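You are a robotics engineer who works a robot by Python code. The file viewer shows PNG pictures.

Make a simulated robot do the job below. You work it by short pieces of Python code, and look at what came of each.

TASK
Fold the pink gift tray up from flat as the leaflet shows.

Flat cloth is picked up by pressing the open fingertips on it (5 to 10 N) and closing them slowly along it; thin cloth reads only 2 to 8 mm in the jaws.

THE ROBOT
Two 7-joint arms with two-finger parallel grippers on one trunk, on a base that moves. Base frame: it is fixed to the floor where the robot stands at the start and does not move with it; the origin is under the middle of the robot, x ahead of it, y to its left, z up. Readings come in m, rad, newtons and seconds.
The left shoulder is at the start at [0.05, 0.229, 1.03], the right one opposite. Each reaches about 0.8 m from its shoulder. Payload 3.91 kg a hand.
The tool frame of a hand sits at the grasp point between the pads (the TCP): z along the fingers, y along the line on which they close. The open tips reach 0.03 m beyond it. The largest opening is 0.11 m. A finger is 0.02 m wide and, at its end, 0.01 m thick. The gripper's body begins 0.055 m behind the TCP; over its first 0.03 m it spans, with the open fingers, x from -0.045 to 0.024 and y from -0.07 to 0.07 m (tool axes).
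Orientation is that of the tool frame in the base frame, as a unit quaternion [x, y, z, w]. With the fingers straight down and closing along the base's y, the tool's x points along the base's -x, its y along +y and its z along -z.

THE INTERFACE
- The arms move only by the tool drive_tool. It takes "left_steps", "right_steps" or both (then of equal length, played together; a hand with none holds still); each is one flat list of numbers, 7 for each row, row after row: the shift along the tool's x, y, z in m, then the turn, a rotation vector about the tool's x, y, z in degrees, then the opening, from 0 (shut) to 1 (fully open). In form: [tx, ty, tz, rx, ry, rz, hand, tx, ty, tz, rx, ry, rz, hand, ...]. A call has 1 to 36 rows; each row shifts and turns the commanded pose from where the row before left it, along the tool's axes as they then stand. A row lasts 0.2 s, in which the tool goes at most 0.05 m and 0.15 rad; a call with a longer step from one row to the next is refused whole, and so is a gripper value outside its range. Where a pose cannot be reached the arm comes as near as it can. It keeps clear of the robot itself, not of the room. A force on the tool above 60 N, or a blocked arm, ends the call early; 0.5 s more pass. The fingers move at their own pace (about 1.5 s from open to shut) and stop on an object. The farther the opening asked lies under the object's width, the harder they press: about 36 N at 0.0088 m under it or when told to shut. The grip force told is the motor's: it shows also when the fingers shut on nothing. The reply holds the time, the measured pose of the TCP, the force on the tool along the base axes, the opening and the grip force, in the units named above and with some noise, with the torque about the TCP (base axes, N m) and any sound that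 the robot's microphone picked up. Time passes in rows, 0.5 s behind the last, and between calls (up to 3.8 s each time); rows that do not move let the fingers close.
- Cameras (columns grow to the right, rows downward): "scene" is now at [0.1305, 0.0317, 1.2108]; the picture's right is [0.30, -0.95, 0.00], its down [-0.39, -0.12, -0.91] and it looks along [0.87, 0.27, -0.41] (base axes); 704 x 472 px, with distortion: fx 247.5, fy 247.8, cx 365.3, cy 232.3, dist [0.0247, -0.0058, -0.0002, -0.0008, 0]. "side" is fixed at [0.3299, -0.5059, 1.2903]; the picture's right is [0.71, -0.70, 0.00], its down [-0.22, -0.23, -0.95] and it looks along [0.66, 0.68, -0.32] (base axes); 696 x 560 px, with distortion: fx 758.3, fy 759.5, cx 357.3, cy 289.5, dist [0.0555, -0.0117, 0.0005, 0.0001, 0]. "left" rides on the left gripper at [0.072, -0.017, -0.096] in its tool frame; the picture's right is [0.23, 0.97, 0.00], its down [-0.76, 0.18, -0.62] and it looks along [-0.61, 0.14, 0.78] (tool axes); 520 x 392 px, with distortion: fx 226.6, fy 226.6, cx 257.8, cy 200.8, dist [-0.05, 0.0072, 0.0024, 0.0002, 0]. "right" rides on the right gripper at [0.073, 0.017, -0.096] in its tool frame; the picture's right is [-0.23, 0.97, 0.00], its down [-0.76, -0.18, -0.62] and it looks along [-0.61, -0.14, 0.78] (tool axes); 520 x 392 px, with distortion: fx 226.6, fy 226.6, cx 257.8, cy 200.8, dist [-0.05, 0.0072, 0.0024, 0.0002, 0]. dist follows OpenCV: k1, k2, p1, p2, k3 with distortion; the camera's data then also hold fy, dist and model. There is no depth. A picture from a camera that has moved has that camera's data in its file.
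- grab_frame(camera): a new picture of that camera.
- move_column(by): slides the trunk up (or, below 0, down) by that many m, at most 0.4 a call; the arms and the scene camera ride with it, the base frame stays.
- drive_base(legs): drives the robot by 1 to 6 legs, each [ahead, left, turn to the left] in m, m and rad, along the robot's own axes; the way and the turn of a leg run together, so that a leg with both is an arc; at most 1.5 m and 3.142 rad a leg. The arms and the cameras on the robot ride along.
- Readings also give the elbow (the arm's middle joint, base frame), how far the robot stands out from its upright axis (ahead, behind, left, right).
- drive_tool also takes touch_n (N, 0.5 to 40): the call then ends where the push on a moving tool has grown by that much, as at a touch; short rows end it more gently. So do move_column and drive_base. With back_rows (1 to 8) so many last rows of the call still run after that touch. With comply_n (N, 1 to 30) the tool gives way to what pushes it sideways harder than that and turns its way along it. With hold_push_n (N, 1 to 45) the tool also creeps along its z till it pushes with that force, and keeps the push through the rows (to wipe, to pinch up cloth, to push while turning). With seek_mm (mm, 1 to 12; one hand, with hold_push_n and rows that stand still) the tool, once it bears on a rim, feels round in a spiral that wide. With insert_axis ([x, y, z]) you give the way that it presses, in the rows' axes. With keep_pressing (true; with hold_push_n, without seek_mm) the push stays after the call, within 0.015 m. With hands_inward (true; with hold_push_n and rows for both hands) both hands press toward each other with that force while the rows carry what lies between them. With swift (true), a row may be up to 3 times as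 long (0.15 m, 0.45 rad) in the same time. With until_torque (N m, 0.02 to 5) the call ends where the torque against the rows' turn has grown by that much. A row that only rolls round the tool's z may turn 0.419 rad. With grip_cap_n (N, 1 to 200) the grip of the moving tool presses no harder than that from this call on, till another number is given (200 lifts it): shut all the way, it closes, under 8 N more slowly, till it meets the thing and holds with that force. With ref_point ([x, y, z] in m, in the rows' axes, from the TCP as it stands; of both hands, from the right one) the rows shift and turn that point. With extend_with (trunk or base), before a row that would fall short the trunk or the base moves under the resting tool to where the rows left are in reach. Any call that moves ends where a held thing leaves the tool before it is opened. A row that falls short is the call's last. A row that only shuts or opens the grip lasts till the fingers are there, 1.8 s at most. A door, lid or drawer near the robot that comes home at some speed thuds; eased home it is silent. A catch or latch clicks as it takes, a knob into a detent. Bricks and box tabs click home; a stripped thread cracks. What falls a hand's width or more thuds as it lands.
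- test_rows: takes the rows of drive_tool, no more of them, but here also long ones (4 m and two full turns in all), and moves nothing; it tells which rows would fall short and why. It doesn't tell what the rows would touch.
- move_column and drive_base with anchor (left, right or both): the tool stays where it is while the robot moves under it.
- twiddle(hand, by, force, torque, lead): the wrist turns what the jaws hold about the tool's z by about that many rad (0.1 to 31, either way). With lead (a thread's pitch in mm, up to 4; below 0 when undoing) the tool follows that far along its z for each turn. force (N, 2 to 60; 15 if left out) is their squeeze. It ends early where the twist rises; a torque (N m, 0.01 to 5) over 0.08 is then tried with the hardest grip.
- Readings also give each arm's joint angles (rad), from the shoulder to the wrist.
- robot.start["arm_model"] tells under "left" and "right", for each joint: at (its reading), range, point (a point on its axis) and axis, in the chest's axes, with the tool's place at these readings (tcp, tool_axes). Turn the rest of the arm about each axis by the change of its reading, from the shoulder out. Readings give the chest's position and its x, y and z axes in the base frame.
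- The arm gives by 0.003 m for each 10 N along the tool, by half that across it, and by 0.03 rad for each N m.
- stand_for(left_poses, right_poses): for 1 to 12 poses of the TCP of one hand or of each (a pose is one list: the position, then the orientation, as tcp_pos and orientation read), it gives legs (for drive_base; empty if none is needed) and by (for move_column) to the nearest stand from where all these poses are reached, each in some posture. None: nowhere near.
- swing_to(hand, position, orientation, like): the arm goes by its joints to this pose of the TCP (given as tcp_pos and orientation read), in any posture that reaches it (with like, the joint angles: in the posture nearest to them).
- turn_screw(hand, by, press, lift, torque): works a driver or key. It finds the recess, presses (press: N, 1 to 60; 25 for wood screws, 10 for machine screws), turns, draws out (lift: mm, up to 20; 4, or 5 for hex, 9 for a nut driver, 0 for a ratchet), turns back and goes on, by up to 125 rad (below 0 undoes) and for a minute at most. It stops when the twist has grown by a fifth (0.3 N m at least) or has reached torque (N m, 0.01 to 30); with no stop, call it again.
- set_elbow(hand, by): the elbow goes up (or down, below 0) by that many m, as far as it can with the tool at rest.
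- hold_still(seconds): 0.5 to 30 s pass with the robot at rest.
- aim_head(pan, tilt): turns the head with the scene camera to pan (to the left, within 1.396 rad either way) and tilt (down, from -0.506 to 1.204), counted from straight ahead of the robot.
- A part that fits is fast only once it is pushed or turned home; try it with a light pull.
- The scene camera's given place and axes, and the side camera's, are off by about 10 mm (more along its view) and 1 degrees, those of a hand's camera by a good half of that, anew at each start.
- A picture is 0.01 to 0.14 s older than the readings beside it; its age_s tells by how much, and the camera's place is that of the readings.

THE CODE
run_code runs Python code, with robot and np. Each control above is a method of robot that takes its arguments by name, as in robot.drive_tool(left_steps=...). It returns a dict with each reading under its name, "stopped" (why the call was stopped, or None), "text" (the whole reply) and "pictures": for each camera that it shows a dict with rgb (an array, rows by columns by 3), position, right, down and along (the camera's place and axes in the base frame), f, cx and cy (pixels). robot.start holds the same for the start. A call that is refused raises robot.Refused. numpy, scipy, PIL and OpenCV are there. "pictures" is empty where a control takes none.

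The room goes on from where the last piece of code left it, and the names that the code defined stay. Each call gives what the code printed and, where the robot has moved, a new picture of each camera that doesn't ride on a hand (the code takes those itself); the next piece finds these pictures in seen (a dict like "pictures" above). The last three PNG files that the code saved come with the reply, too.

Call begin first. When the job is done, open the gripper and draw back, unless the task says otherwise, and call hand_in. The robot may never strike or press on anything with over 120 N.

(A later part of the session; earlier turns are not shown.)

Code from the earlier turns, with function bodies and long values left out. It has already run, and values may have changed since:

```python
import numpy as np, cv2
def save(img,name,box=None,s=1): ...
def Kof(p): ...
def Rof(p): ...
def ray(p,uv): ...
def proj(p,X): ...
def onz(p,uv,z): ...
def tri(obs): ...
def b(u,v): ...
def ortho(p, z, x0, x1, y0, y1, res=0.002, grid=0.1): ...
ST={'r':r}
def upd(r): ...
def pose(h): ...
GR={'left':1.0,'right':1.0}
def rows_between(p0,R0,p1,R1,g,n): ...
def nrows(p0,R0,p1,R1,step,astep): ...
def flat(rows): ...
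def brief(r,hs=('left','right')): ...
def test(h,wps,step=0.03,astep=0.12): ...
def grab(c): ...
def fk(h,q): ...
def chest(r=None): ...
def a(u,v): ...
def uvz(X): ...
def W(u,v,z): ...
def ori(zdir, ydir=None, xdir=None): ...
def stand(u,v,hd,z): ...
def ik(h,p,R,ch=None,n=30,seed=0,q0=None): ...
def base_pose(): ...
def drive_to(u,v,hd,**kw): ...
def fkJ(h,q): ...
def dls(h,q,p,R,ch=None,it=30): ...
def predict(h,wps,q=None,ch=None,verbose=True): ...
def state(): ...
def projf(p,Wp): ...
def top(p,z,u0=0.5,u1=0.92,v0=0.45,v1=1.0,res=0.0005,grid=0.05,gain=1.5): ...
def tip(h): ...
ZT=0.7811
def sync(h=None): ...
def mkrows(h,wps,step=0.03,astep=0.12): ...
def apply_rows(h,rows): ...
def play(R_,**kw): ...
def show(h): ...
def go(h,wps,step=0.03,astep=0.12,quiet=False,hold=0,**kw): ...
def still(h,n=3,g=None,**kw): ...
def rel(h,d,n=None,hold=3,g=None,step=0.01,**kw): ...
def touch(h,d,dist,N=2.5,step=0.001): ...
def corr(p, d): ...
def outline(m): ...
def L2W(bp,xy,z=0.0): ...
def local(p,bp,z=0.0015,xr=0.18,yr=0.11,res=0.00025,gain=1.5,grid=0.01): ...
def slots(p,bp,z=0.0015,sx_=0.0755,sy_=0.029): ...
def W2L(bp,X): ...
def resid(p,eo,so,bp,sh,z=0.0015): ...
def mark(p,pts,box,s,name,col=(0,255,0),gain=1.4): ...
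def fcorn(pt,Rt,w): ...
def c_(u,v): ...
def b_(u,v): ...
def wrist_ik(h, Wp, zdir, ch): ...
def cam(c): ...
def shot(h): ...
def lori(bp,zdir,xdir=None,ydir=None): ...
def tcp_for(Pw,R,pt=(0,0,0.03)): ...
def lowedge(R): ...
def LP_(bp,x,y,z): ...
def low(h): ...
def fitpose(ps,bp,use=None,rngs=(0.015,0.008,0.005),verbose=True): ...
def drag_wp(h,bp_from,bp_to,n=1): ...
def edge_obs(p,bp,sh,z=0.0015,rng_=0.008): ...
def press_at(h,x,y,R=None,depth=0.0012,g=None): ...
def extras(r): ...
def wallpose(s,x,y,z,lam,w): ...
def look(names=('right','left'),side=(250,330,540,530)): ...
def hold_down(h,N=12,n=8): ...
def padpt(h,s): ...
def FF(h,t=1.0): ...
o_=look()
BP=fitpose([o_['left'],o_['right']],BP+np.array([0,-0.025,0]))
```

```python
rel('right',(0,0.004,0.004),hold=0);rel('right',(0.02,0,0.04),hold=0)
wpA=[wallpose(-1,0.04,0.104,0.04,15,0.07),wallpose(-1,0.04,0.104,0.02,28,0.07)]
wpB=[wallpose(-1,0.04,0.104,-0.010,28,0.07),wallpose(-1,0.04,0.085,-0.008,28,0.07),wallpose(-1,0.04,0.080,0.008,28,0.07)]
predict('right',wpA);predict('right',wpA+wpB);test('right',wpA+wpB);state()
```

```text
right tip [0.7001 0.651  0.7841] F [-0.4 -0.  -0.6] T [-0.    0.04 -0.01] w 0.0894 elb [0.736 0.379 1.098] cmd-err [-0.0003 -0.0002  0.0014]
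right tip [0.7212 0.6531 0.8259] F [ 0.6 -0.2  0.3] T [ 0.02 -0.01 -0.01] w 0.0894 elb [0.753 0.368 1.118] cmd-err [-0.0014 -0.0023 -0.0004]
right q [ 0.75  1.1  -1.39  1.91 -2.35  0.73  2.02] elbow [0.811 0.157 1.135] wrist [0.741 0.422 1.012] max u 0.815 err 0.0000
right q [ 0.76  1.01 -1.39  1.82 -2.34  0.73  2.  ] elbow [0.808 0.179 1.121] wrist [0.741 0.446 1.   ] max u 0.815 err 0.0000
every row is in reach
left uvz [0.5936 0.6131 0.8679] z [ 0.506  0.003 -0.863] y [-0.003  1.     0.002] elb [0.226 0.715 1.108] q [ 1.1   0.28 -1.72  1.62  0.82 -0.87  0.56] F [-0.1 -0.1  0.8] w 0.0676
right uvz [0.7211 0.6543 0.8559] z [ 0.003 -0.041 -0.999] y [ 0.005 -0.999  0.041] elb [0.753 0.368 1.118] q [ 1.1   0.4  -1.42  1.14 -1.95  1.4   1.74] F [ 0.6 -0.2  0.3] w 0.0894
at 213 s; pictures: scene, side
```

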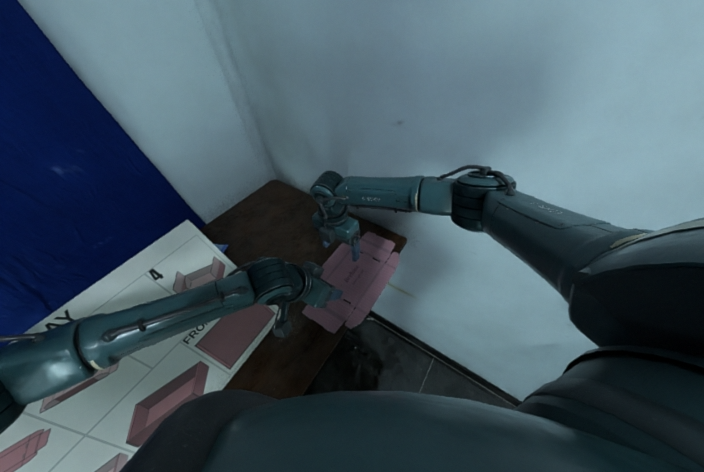

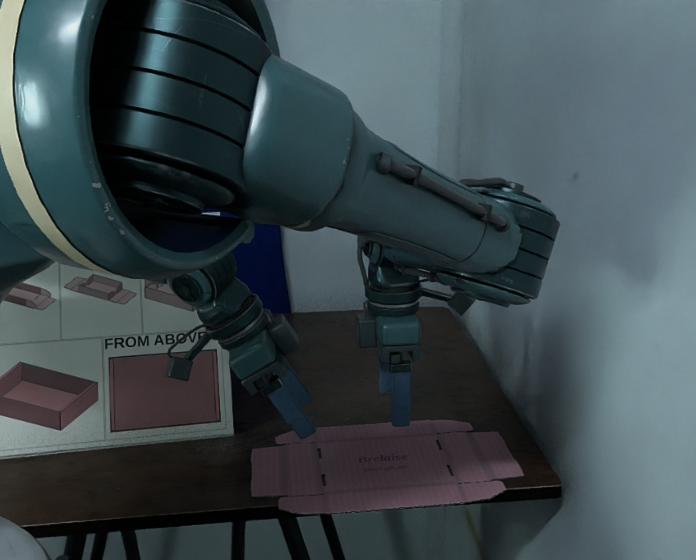

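```python
def holder(x,y,w,N=12,tilt=30):
    R=lori(BP,(np.tan(np.radians(tilt)),0,-1),xdir=(-1,0,0))
    go('left',[(tcp_for(LP_(BP,x,y,0.045),R,lowedge(R)),R,w/0.11)],hold=2,quiet=True)
    go('left',[(tcp_for(LP_(BP,x,y,0.006),R,lowedge(R)),R,w/0.11)],hold=1,quiet=True)
    touch('left',(0,0,-1),0.010,N=3);hold_down('left',N,n=10)
go('right',wpA,hold=1)
holder(-0.04,0.012,0.05)
go('right',wpB[:1],step=0.008,hold=2);print(padpt('right',-1))
go('right',wpB[1:2],step=0.003,hold=5);print(padpt('right',-1))
go('right',[wallpose(-1,0.04,0.082,0.0,28,0.07)],step=0.002,hold=6);print(padpt('right',-1))
o_=look(side=(250,350,560,550));show('left')
```

```text
right tip [0.7408 0.5271 0.8169] F [ 0.8 -1.  -0.3] T [-0.04 -0.01  0.  ] w 0.0696 elb [0.81  0.16  1.134] cmd-err [-0.0005 -0.0019  0.0006]
  ! ["stopped in row 6 (left hand): the force on the tool changed by as much as was asked; the commanded pose now lies on the row's line, as far along as the tool got"]
left tip [0.6666 0.6115 0.787 ] F [-1.   0.1  1.1] T [ 0.02 -0.01  0.01] w 0.0496 elb [0.282 0.673 1.084] cmd-err [-0.0001 -0.0001  0.    ]
left tip [0.6668 0.6115 0.7866] F [-4.3  0.4 11.9] T [0.04 0.03 0.04] w 0.0496 elb [0.285 0.673 1.084] cmd-err [0. 0. 0.]
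right tip [0.7384 0.5263 0.7876] F [ 0.3 -0.4  0. ] T [-0.02  0.04 -0.04] w 0.0696 elb [0.806 0.162 1.118] cmd-err [ 0.0019 -0.001  -0.0001]
[ 0.0381 -0.1029 -0.0098]
right tip [0.7406 0.5416 0.7893] F [ 1.  -6.5  1.3] T [-0.2  -0.04  0.06] w 0.0701 elb [0.804 0.178 1.112] cmd-err [-0.0002  0.0024  0.    ]
[ 0.0404 -0.088  -0.0078]
right tip [0.7426 0.5464 0.7962] F [ 2.6 -5.7 -0.3] T [-0.22 -0.09  0.09] w 0.0708 elb [0.804 0.176 1.111] cmd-err [-0.0022  0.0005  0.0011]
[ 0.0425 -0.0836 -0.001 ]
left tip [0.6679 0.6131 0.7873] F [-1.2  3.  13.1] T [ 0.01 -0.01  0.15] w 0.0494 elb [0.285 0.673 1.084] cmd-err [-0.0011 -0.0014 -0.0006]
at 228 s; pictures: scene, side, a.png, b.png
```

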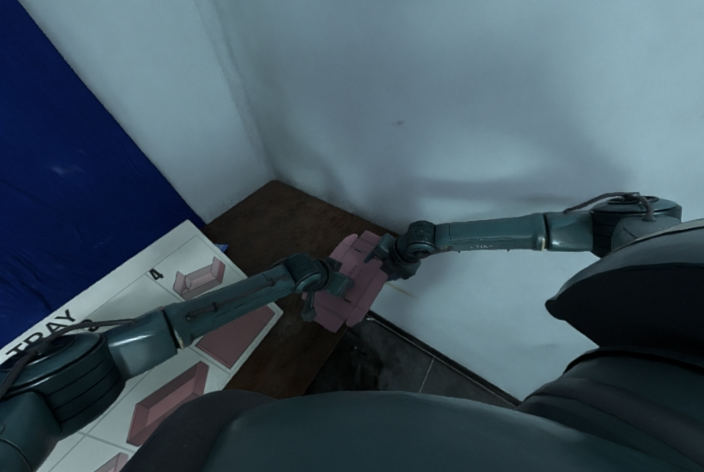

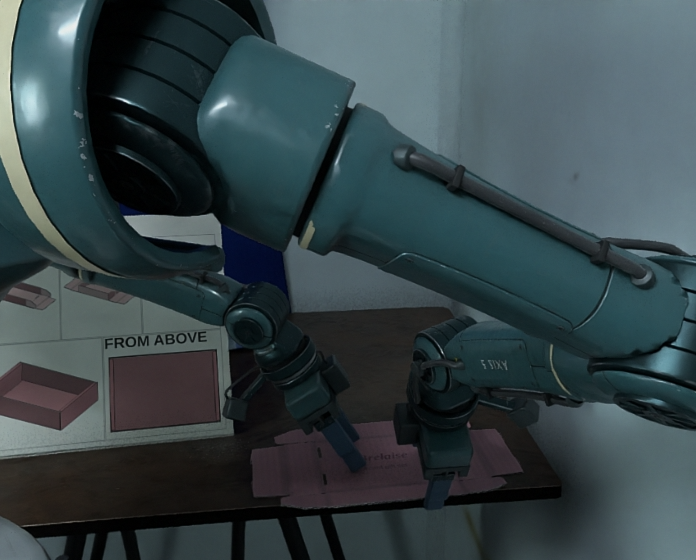

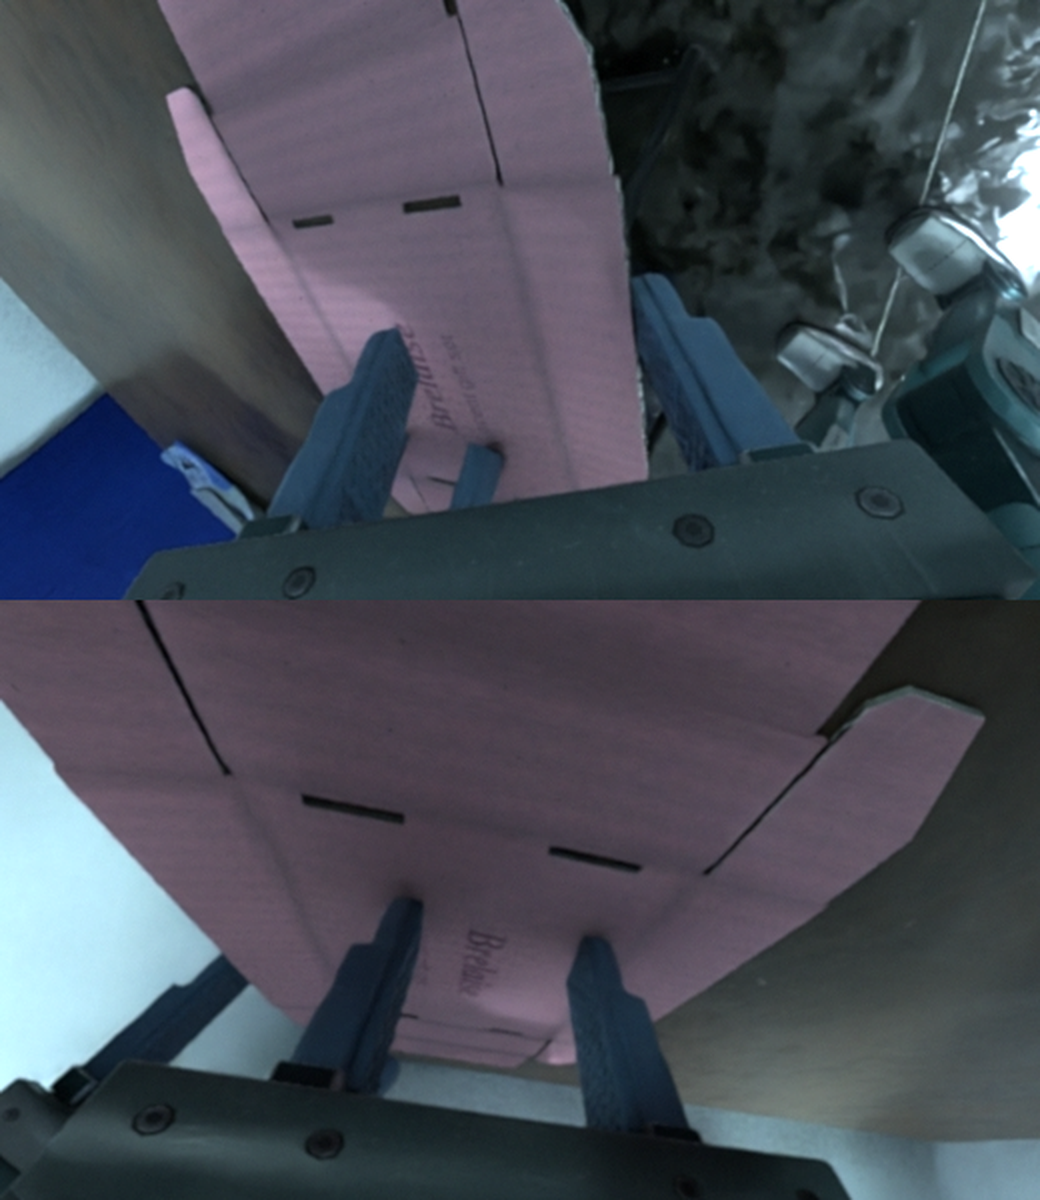

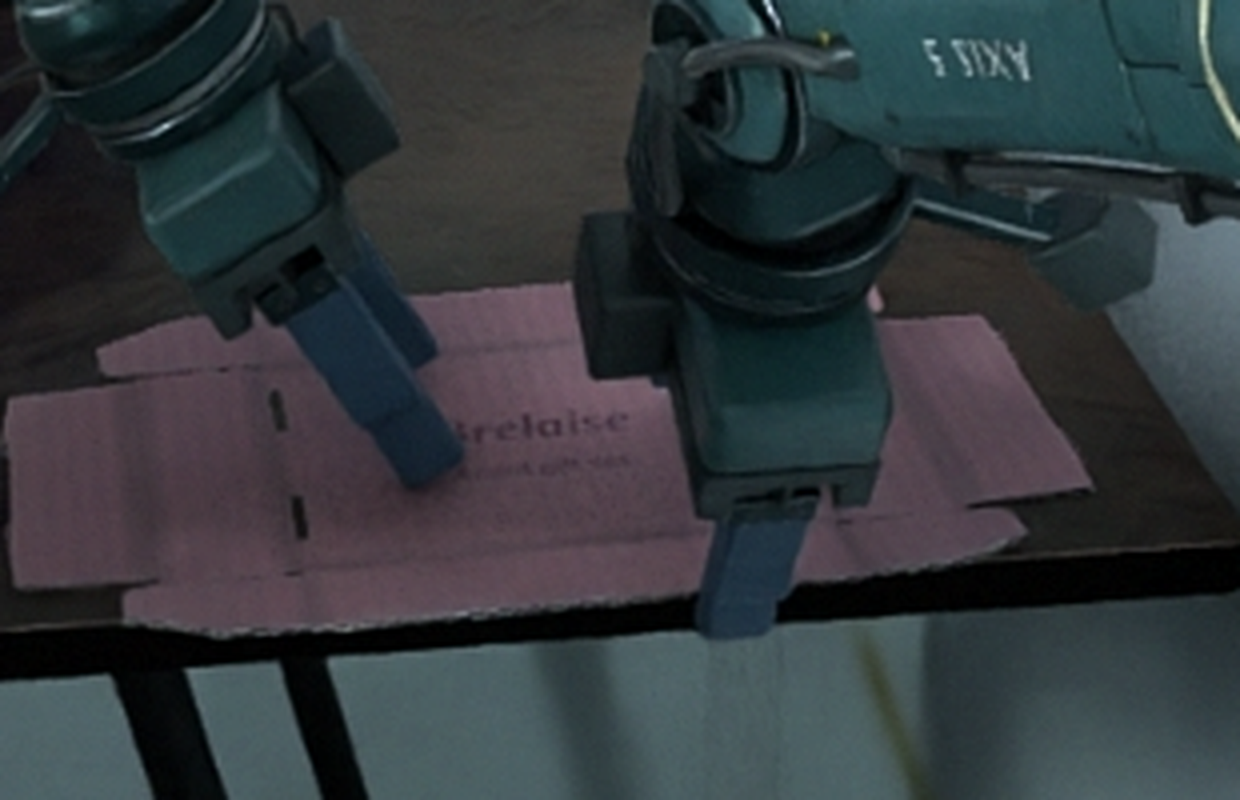

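```python
for y,z in [(0.0825,0.005),(0.0805,0.0105),(0.0745,0.018),(0.067,0.023)]:
    go('right',[wallpose(-1,0.041,y,z,28,0.07)],step=0.002,hold=8);print(padpt('right',-1))
o_=look(side=(250,350,560,550));show('left')
```

```text
right tip [0.7416 0.5473 0.8006] F [ 0.6 -4.9 -1. ] T [-0.15 -0.02  0.05] w 0.0702 elb [0.805 0.178 1.114] cmd-err [-0.0002 -0.0007  0.0018]
[ 0.0413 -0.0822  0.0033]
right tip [0.7417 0.5482 0.8056] F [ 1.8 -2.9 -1.4] T [-0.07 -0.1   0.04] w 0.0701 elb [0.806 0.177 1.12 ] cmd-err [-0.0003  0.0005  0.0023]
[ 0.0416 -0.0813  0.0083]
right tip [0.7418 0.5523 0.8139] F [ 1.9 -3.6 -0.3] T [-0.12 -0.04  0.08] w 0.0701 elb [0.808 0.184 1.119] cmd-err [-0.0006  0.0023  0.0015]
[ 0.0417 -0.0773  0.0166]
right tip [0.74   0.5626 0.821 ] F [ 1.  -3.2 -0.7] T [-0.14 -0.    0.01] w 0.0701 elb [0.806 0.189 1.118] cmd-err [ 0.0012 -0.0004 -0.0006]
[ 0.0399 -0.0669  0.0236]
left tip [0.6679 0.6131 0.7873] F [-2.   2.7 13.1] T [ 0.02 -0.03  0.15] w 0.0494 elb [0.285 0.673 1.084] cmd-err [-0.001  -0.0015 -0.0006]
at 238 s; pictures: scene, side, a.png, b.png
```

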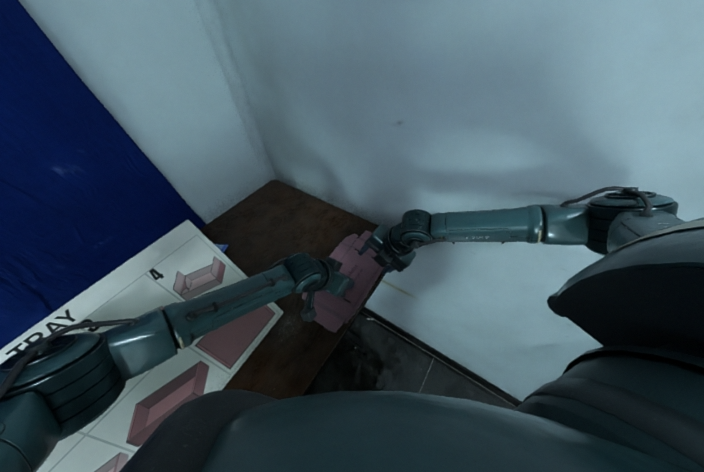

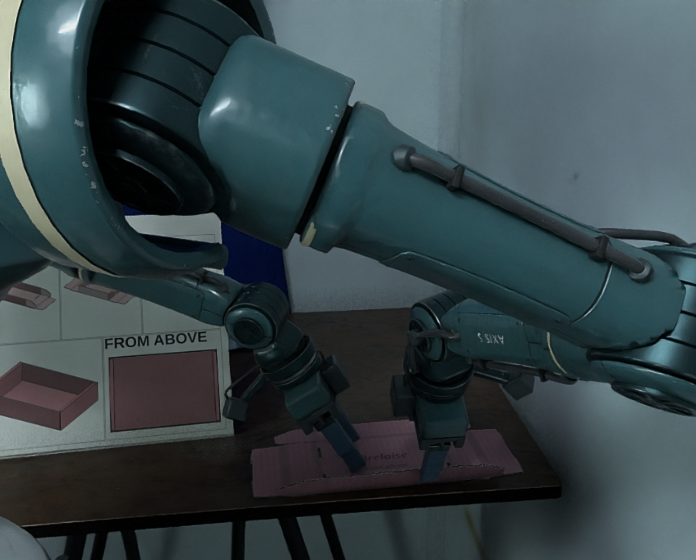

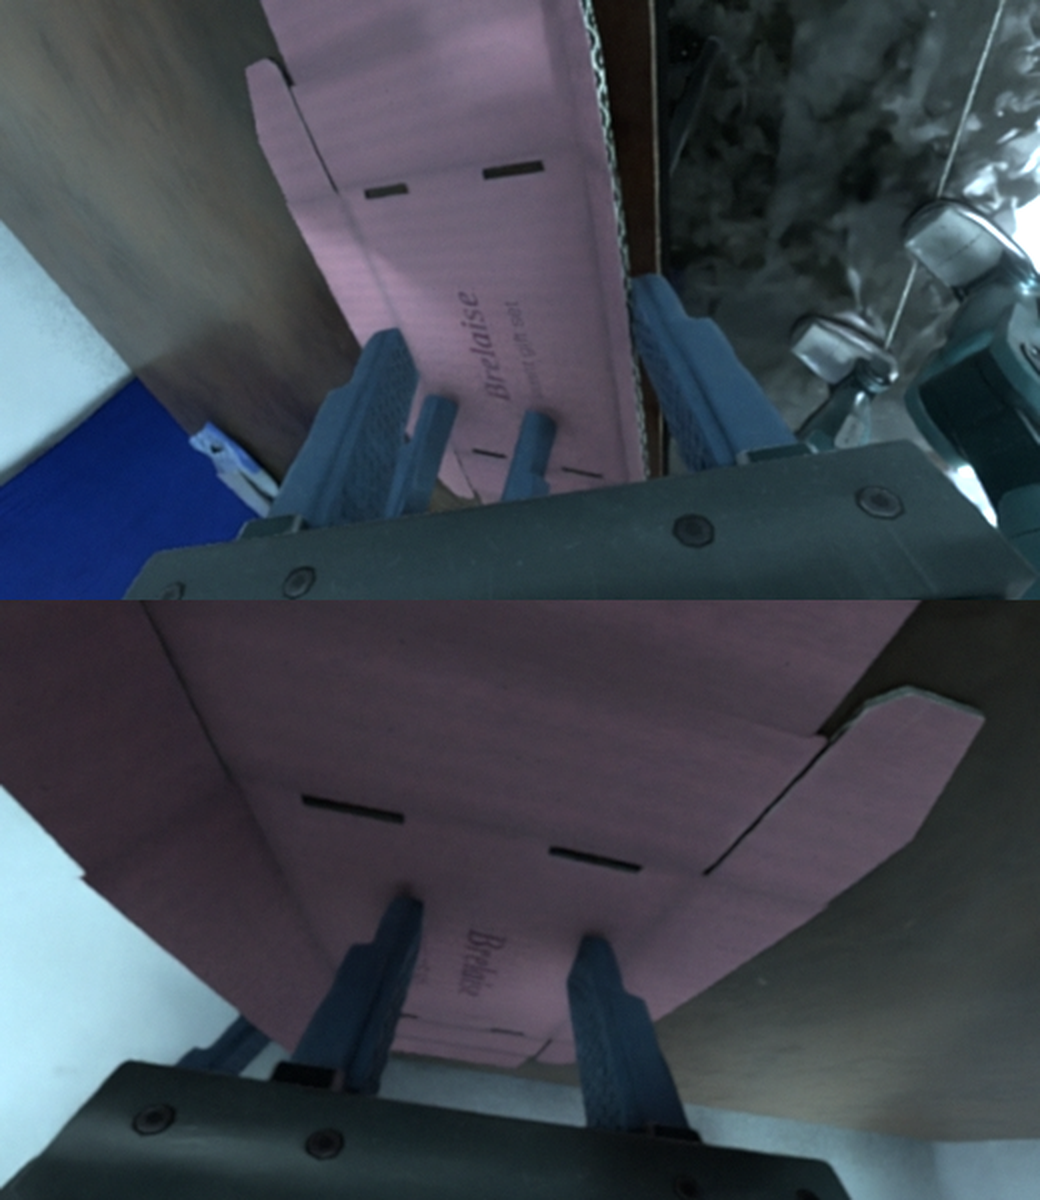

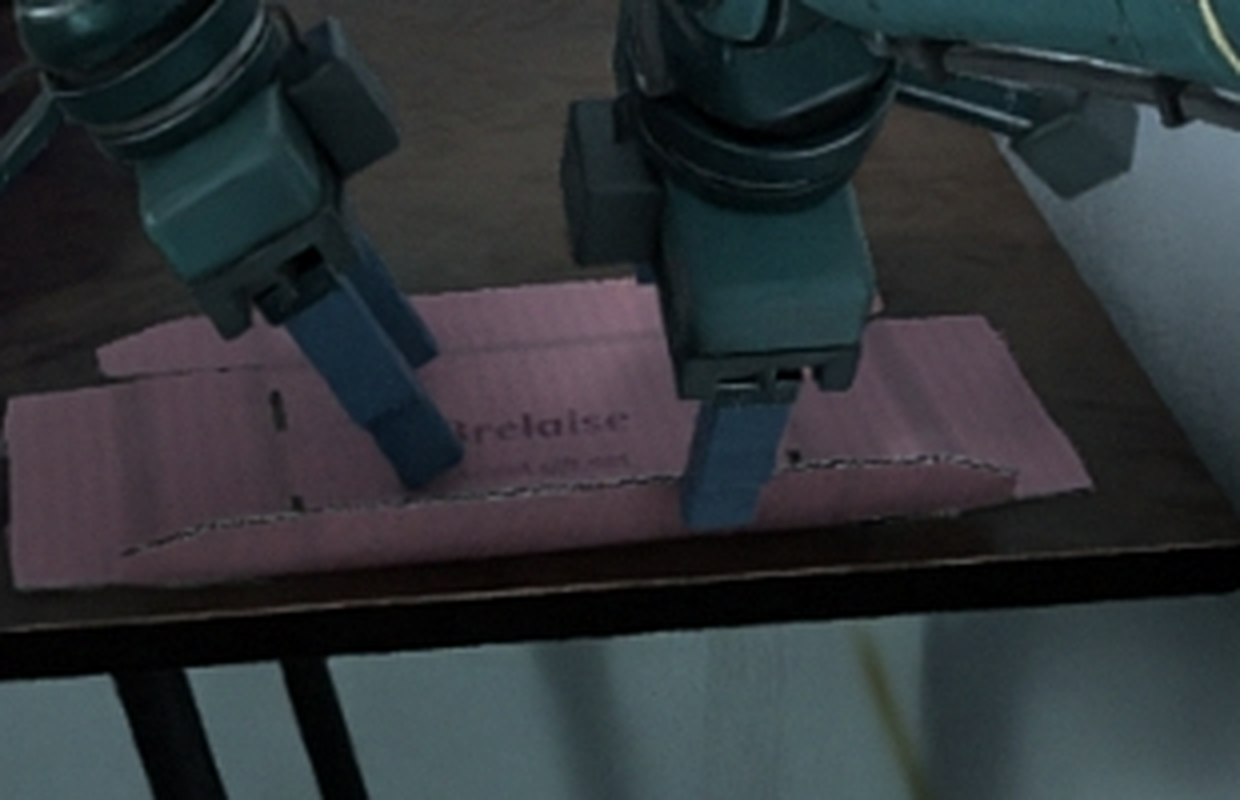

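```python
# fold state: walls w[s], ears e[(sx,s)], ends o[sx], strips t[sx], inner i[sx]  (deg); local frame
A_=0.0785;B_=0.056;H_=0.038;XE=0.0805;HO=0.0385;HS=0.006;HI=0.035
def newang(): return dict(w={1:0,-1:0},e={(a_,b_):0 for a_ in(1,-1) for b_ in(1,-1)},o={1:0,-1:0},t={1:0,-1:0},i={1:0,-1:0})
ANG=newang()
def panels(A):
    Pn={'base':np.array([(-XE,-B_,0),(XE,-B_,0),(XE,B_,0),(-XE,B_,0)],float)}
    for s in(1,-1):
        th=np.radians(A['w'][s]);up=np.array([0,s*np.cos(th),np.sin(th)]);nin=np.array([0,-s*np.sin(th),np.cos(th)]);o_=np.array([0,s*B_,0]);ex=np.array([1.,0,0])
        Pn['w',s]=np.array([o_-A_*ex,o_+A_*ex,o_+A_*ex+H_*up,o_-A_*ex+H_*up])
        for sx in(1,-1):
            ph=np.radians(A['e'][sx,s]);d=sx*ex*np.cos(ph)+nin*np.sin(ph);c=o_+sx*A_*ex
            Pn['e',sx,s]=np.array([c+a_*d+b_*up for a_,b_ in[(0,0.0018),(0.048,0.0018),(0.052,0.006),(0.052,0.0205),(0.028,0.035),(0,0.0368)]])
    for sx in(1,-1):
        c=np.array([sx*XE,0,0]);th=0;ey=np.array([0,1.,0])
        for k,L,b0,b1 in(('o',HO,0.0565,0.0565),('t',HS,0.054,0.054),('i',HI,0.054,0.051)):
            th+=np.radians(A[k][sx]);c2=c+L*np.array([sx*np.cos(th),0,np.sin(th)])
            Pn[k,sx]=np.array([c-b0*ey,c+b0*ey,c2+b1*ey,c2-b1*ey]);c=c2
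    for sx in(1,-1):
        for s in(1,-1): Pn['s',sx,s]=np.array([(sx*0.0763+a_,s*0.0296+b_,0.0007) for a_,b_ in[(-.0015,-.0118),(.0015,-.0118),(.0015,.0118),(-.0015,.0118)]])
    return Pn
def L3(bp,X): X=np.array(X,float);return L2W(bp,X[...,:2],X[...,2]+0.0008)
def overlay(p,bp=None,A=None,box=None,s=2,gain=1.4,draw=True):
    bp=BP if bp is None else bp;A=A or ANG
    box=box or (0,0,520,300)
    im=np.clip(p['rgb'].astype(float)*gain,0,255).astype(np.uint8)[box[1]:box[3],box[0]:box[2]]
    im=cv2.resize(np.ascontiguousarray(im),None,fx=s,fy=s,interpolation=cv2.INTER_CUBIC)
    if draw:
      for k,poly in panels(A).items():
        for i in range(len(poly)):
            a_,b_=poly[i],poly[(i+1)%len(poly)];n=max(2,int(np.linalg.norm(a_-b_)/0.004))
            u,v=projf(p,L3(bp,a_+(b_-a_)*np.linspace(0,1,n)[:,None]))
            for x,y in zip(u,v):
                if x>-5 and abs(y)<2000 and x<2000: cv2.circle(im,(int((x+0.5-box[0])*s),int((y+0.5-box[1])*s)),1,(0,255,0),-1)
    return im
SB=(240,340,560,550)
def vis(o_,draw=True,sb=None):
    hs_=[overlay(o_[n],draw=draw) for n in('right','left') if n in o_]
    if hs_: save(np.vstack(hs_),'a.png')
    if 'side' in o_: save(overlay(o_['side'],box=sb or SB,s=4,gain=1.7,draw=draw),'b.png')
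def look(names=('right','left','side'),draw=True,sb=None):
    upd(robot.hold_still(seconds=0.5));out={n:cam(n) for n in names};vis(out,draw,sb);return out
BP=fitpose([o_['left'],o_['right'],o_['side']],BP+np.array([0,0.003,0.02]),use=lambda e:not(e[3][1]<-0.058),rngs=(0.008,0.005))
ANG['w'][-1]=55;vis(o_)
```

```text
blank [0.7006 0.6016] 1.8 deg [(4, 0), (5, 0), (22, 0)] rms 1.02 mm
at 238 s; pictures: a.png, b.png
```

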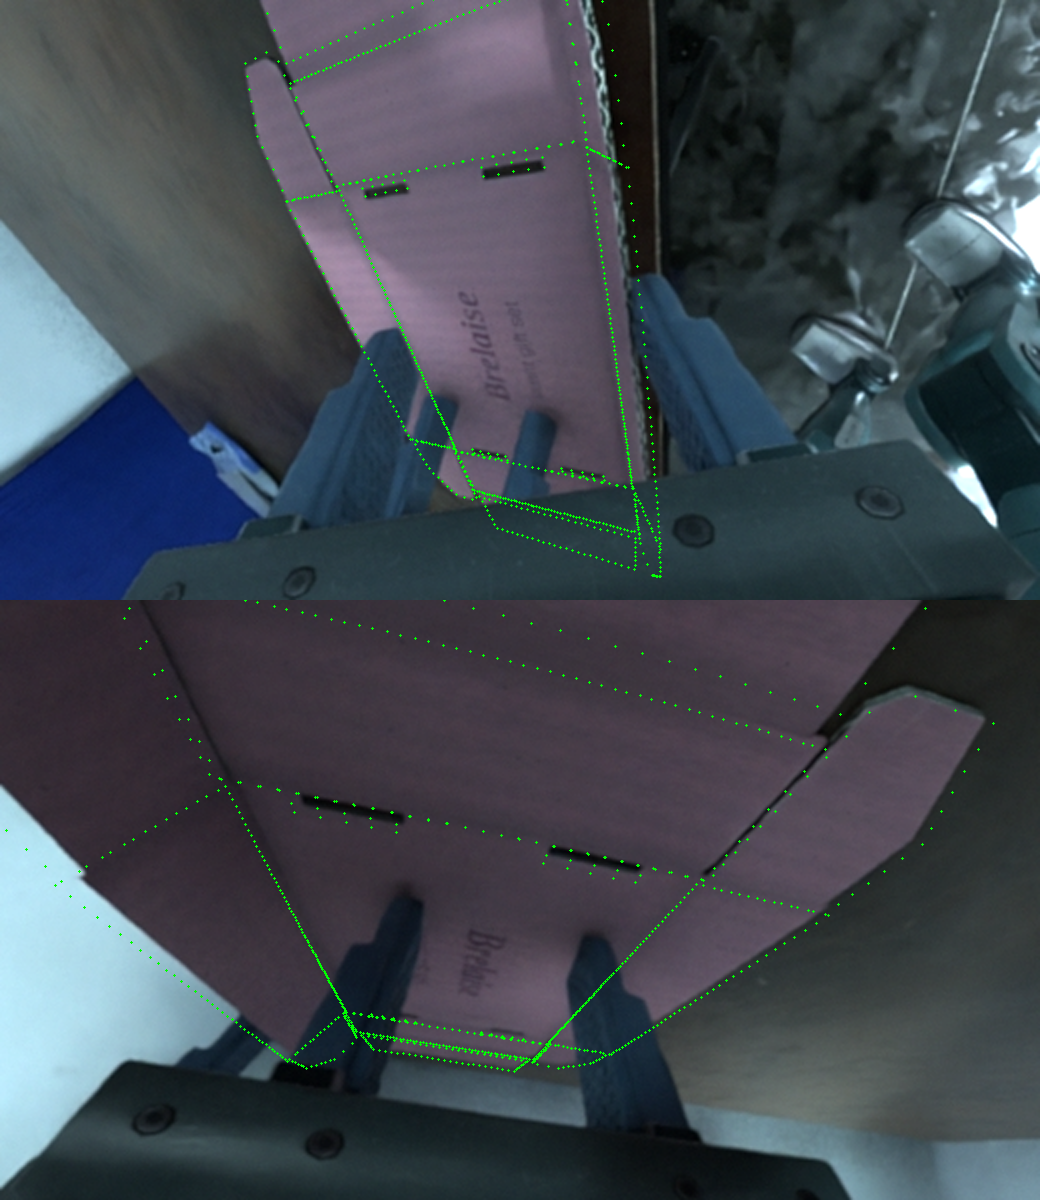

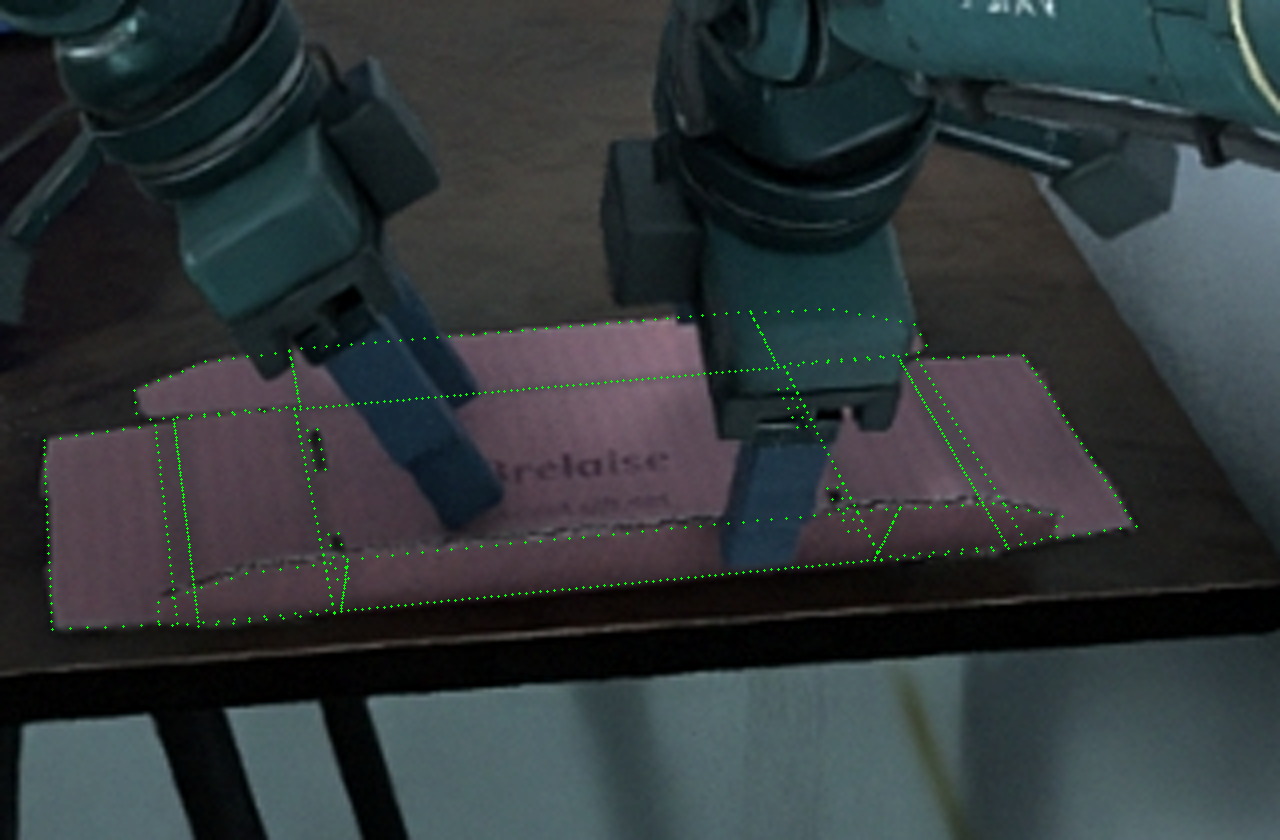

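```python
hold_down('left',17,n=8)
def arcpt(th,r=0.027,t=0.0015):
    a_=np.radians(th);return B_+r*np.cos(a_)+t*np.sin(a_), r*np.sin(a_)-t*np.cos(a_)+0.0015
print(padpt('right',-1),arcpt(60))
for ths in ((68,76,84,92),(100,108,115)):
    go('right',[wallpose(-1,0.04,*arcpt(th),max(15,88-th),0.07) for th in ths],step=0.002,astep=0.04,hold=8);print(padpt('right',-1));show('left')
ANG['w'][-1]=115;o1=look();save(overlay(o1['right']),'c.png')
go('right',[wallpose(-1,0.04,*arcpt(th),15,0.07) for th in (100,85,75)]+[wallpose(-1,0.04,0.085,0.03,15,0.07)],step=0.003,hold=5)
ANG['w'][-1]=80;o_=look()
```

```text
left tip [0.668  0.6131 0.7873] F [-2.   3.1 15.6] T [-0.01 -0.04  0.13] w 0.0494 elb [0.281 0.673 1.081] cmd-err [0. 0. 0.]
[ 0.0386 -0.0712  0.0243] (np.float64(0.07079903810567667), np.float64(0.024132685902179842))
right tip [0.741  0.5807 0.8194] F [-0.1 -1.4 -0.2] T [-0.09 -0.03  0.01] w 0.0698 elb [0.807 0.244 1.114] cmd-err [ 0.0002 -0.0008 -0.0007]
[ 0.0396 -0.0559  0.0295]
left tip [0.6681 0.6131 0.7873] F [-2.4  2.7 16.4] T [ 0.   -0.04  0.12] w 0.0494 elb [0.281 0.673 1.081] cmd-err [-0.0001  0.      0.    ]
right tip [0.741  0.5909 0.8174] F [-0.3 -2.7  1.9] T [-0.11  0.02 -0.01] w 0.0697 elb [0.802 0.253 1.114] cmd-err [-0.     -0.0005 -0.0007]
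[ 0.0399 -0.0456  0.0275]
left tip [0.6681 0.6131 0.7873] F [-3.1  2.4 16.2] T [0.02 0.   0.14] w 0.0494 elb [0.281 0.673 1.081] cmd-err [-0.0001  0.      0.    ]
right tip [0.742  0.553  0.8208] F [-0.5 -0.1 -0.7] T [-0.01  0.02  0.01] w 0.0693 elb [0.812 0.22  1.119] cmd-err [ 0.0002 -0.0014 -0.0007]
at 252 s; pictures: scene, side, c.png, a.png, b.png
```

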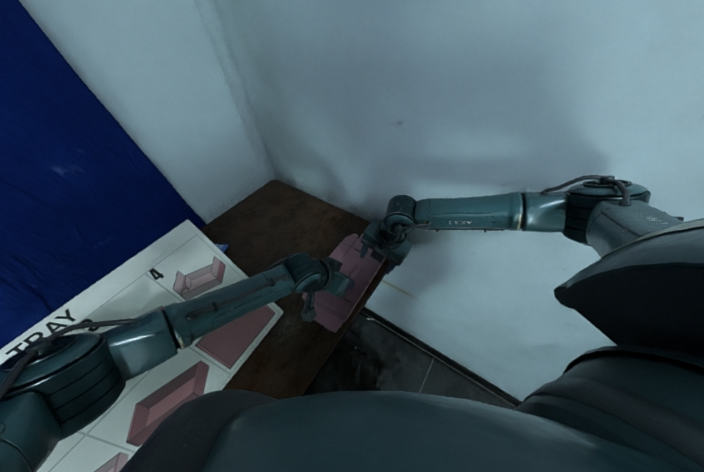

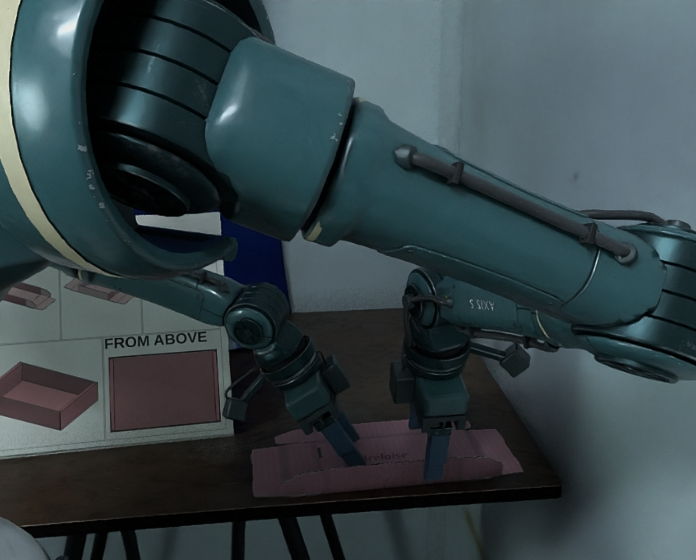

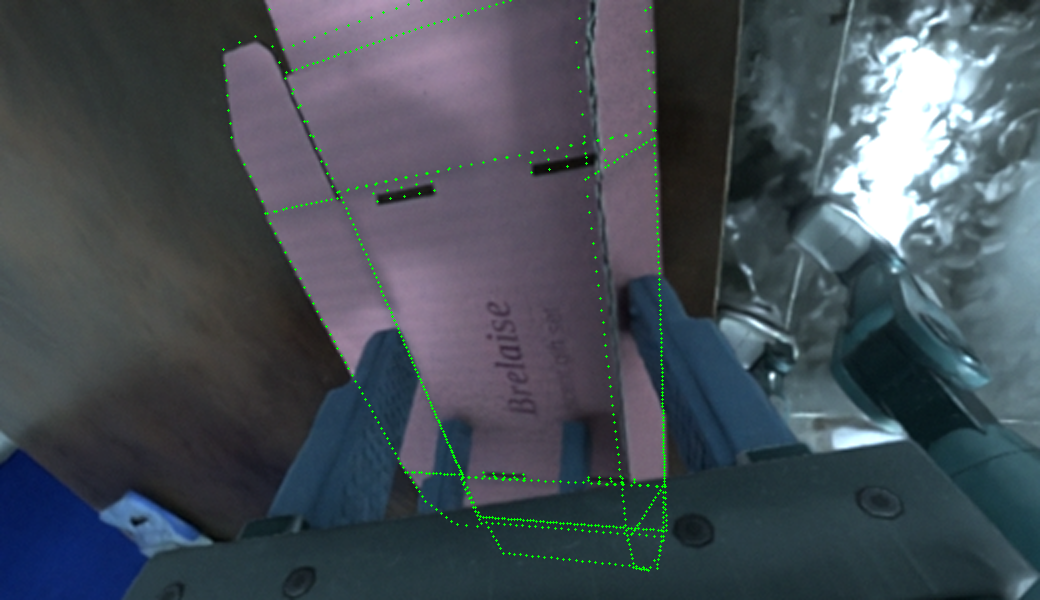

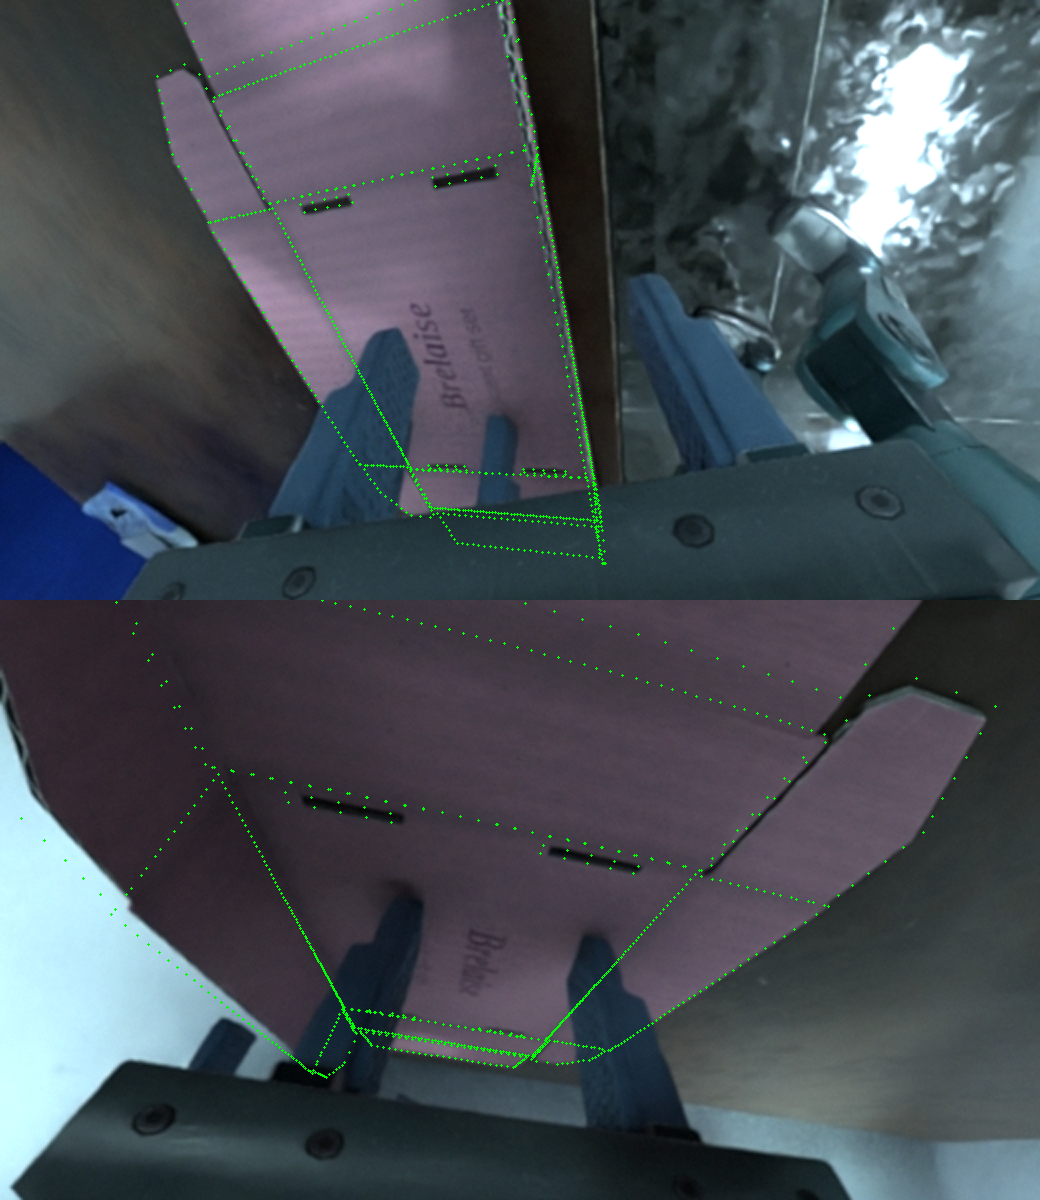

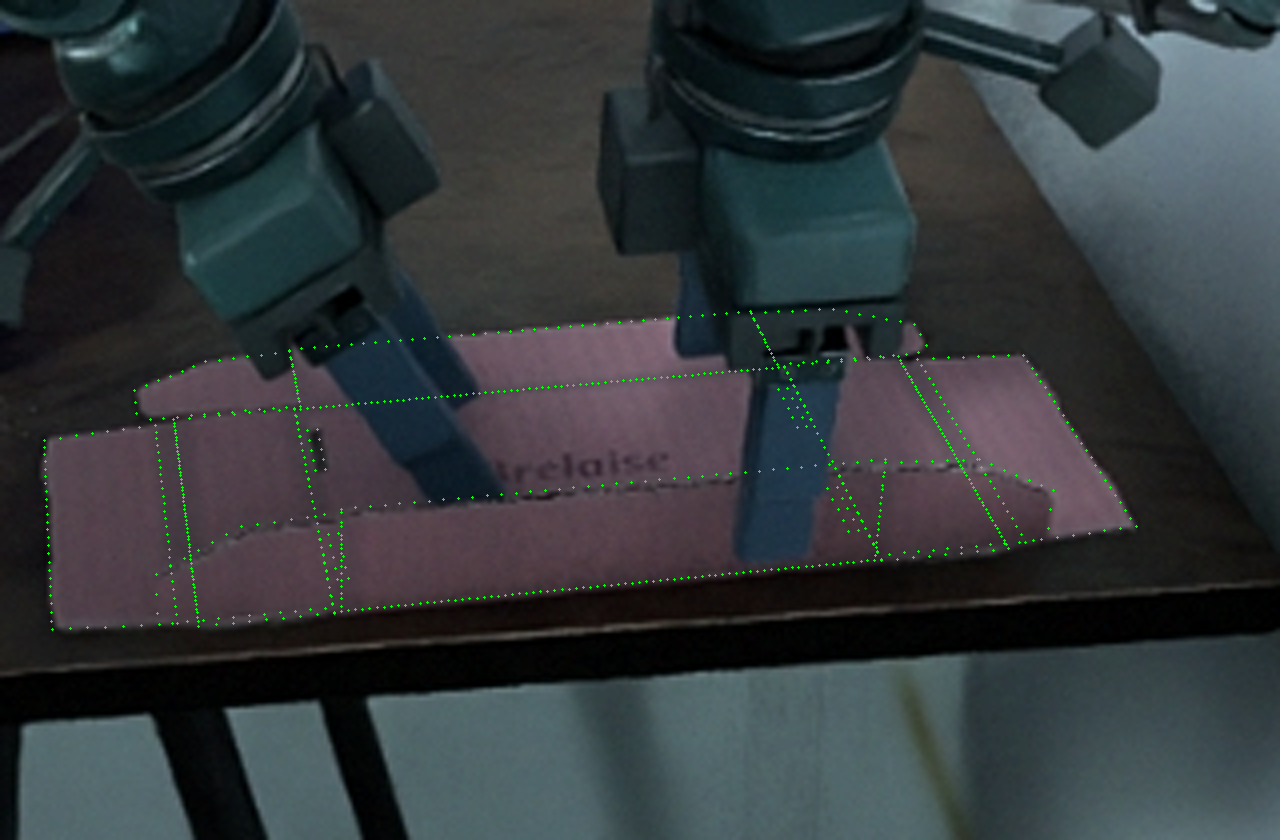

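```python
go('right',[wallpose(-1,0.04,*arcpt(75),15,0.07)],step=0.004,quiet=True)
go('right',[wallpose(-1,0.04,*arcpt(th),15,0.07) for th in (85,95,105,115,122,129)],step=0.002,hold=8);print(padpt('right',-1));show('left')
ANG['w'][-1]=125;o1=look();save(overlay(o1['right']),'c.png')
go('right',[wallpose(-1,0.04,*arcpt(th),15,0.07) for th in (115,100,85)]+[wallpose(-1,0.04,0.075,0.03,5,0.07)],step=0.003,hold=5)
ANG['w'][-1]=90;o_=look()
```

```text
right tip [0.7412 0.5965 0.8148] F [-1.6 -2.3  2.3] T [-0.12  0.02 -0.05] w 0.0697 elb [0.798 0.257 1.112] cmd-err [-0.0005 -0.0003 -0.0012]
[ 0.0403 -0.0401  0.0249]
left tip [0.6682 0.6129 0.7873] F [-2.5  2.4 15.5] T [ 0.   -0.05  0.12] w 0.0495 elb [0.281 0.673 1.081] cmd-err [-0.0003  0.0002  0.    ]
right tip [0.7417 0.564  0.813 ] F [ 1.3 -0.7  0.4] T [0.   0.03 0.  ] w 0.0697 elb [0.802 0.263 1.117] cmd-err [ 0.0001 -0.0012  0.0011]
at 264 s; pictures: scene, side, c.png, a.png, b.png
```

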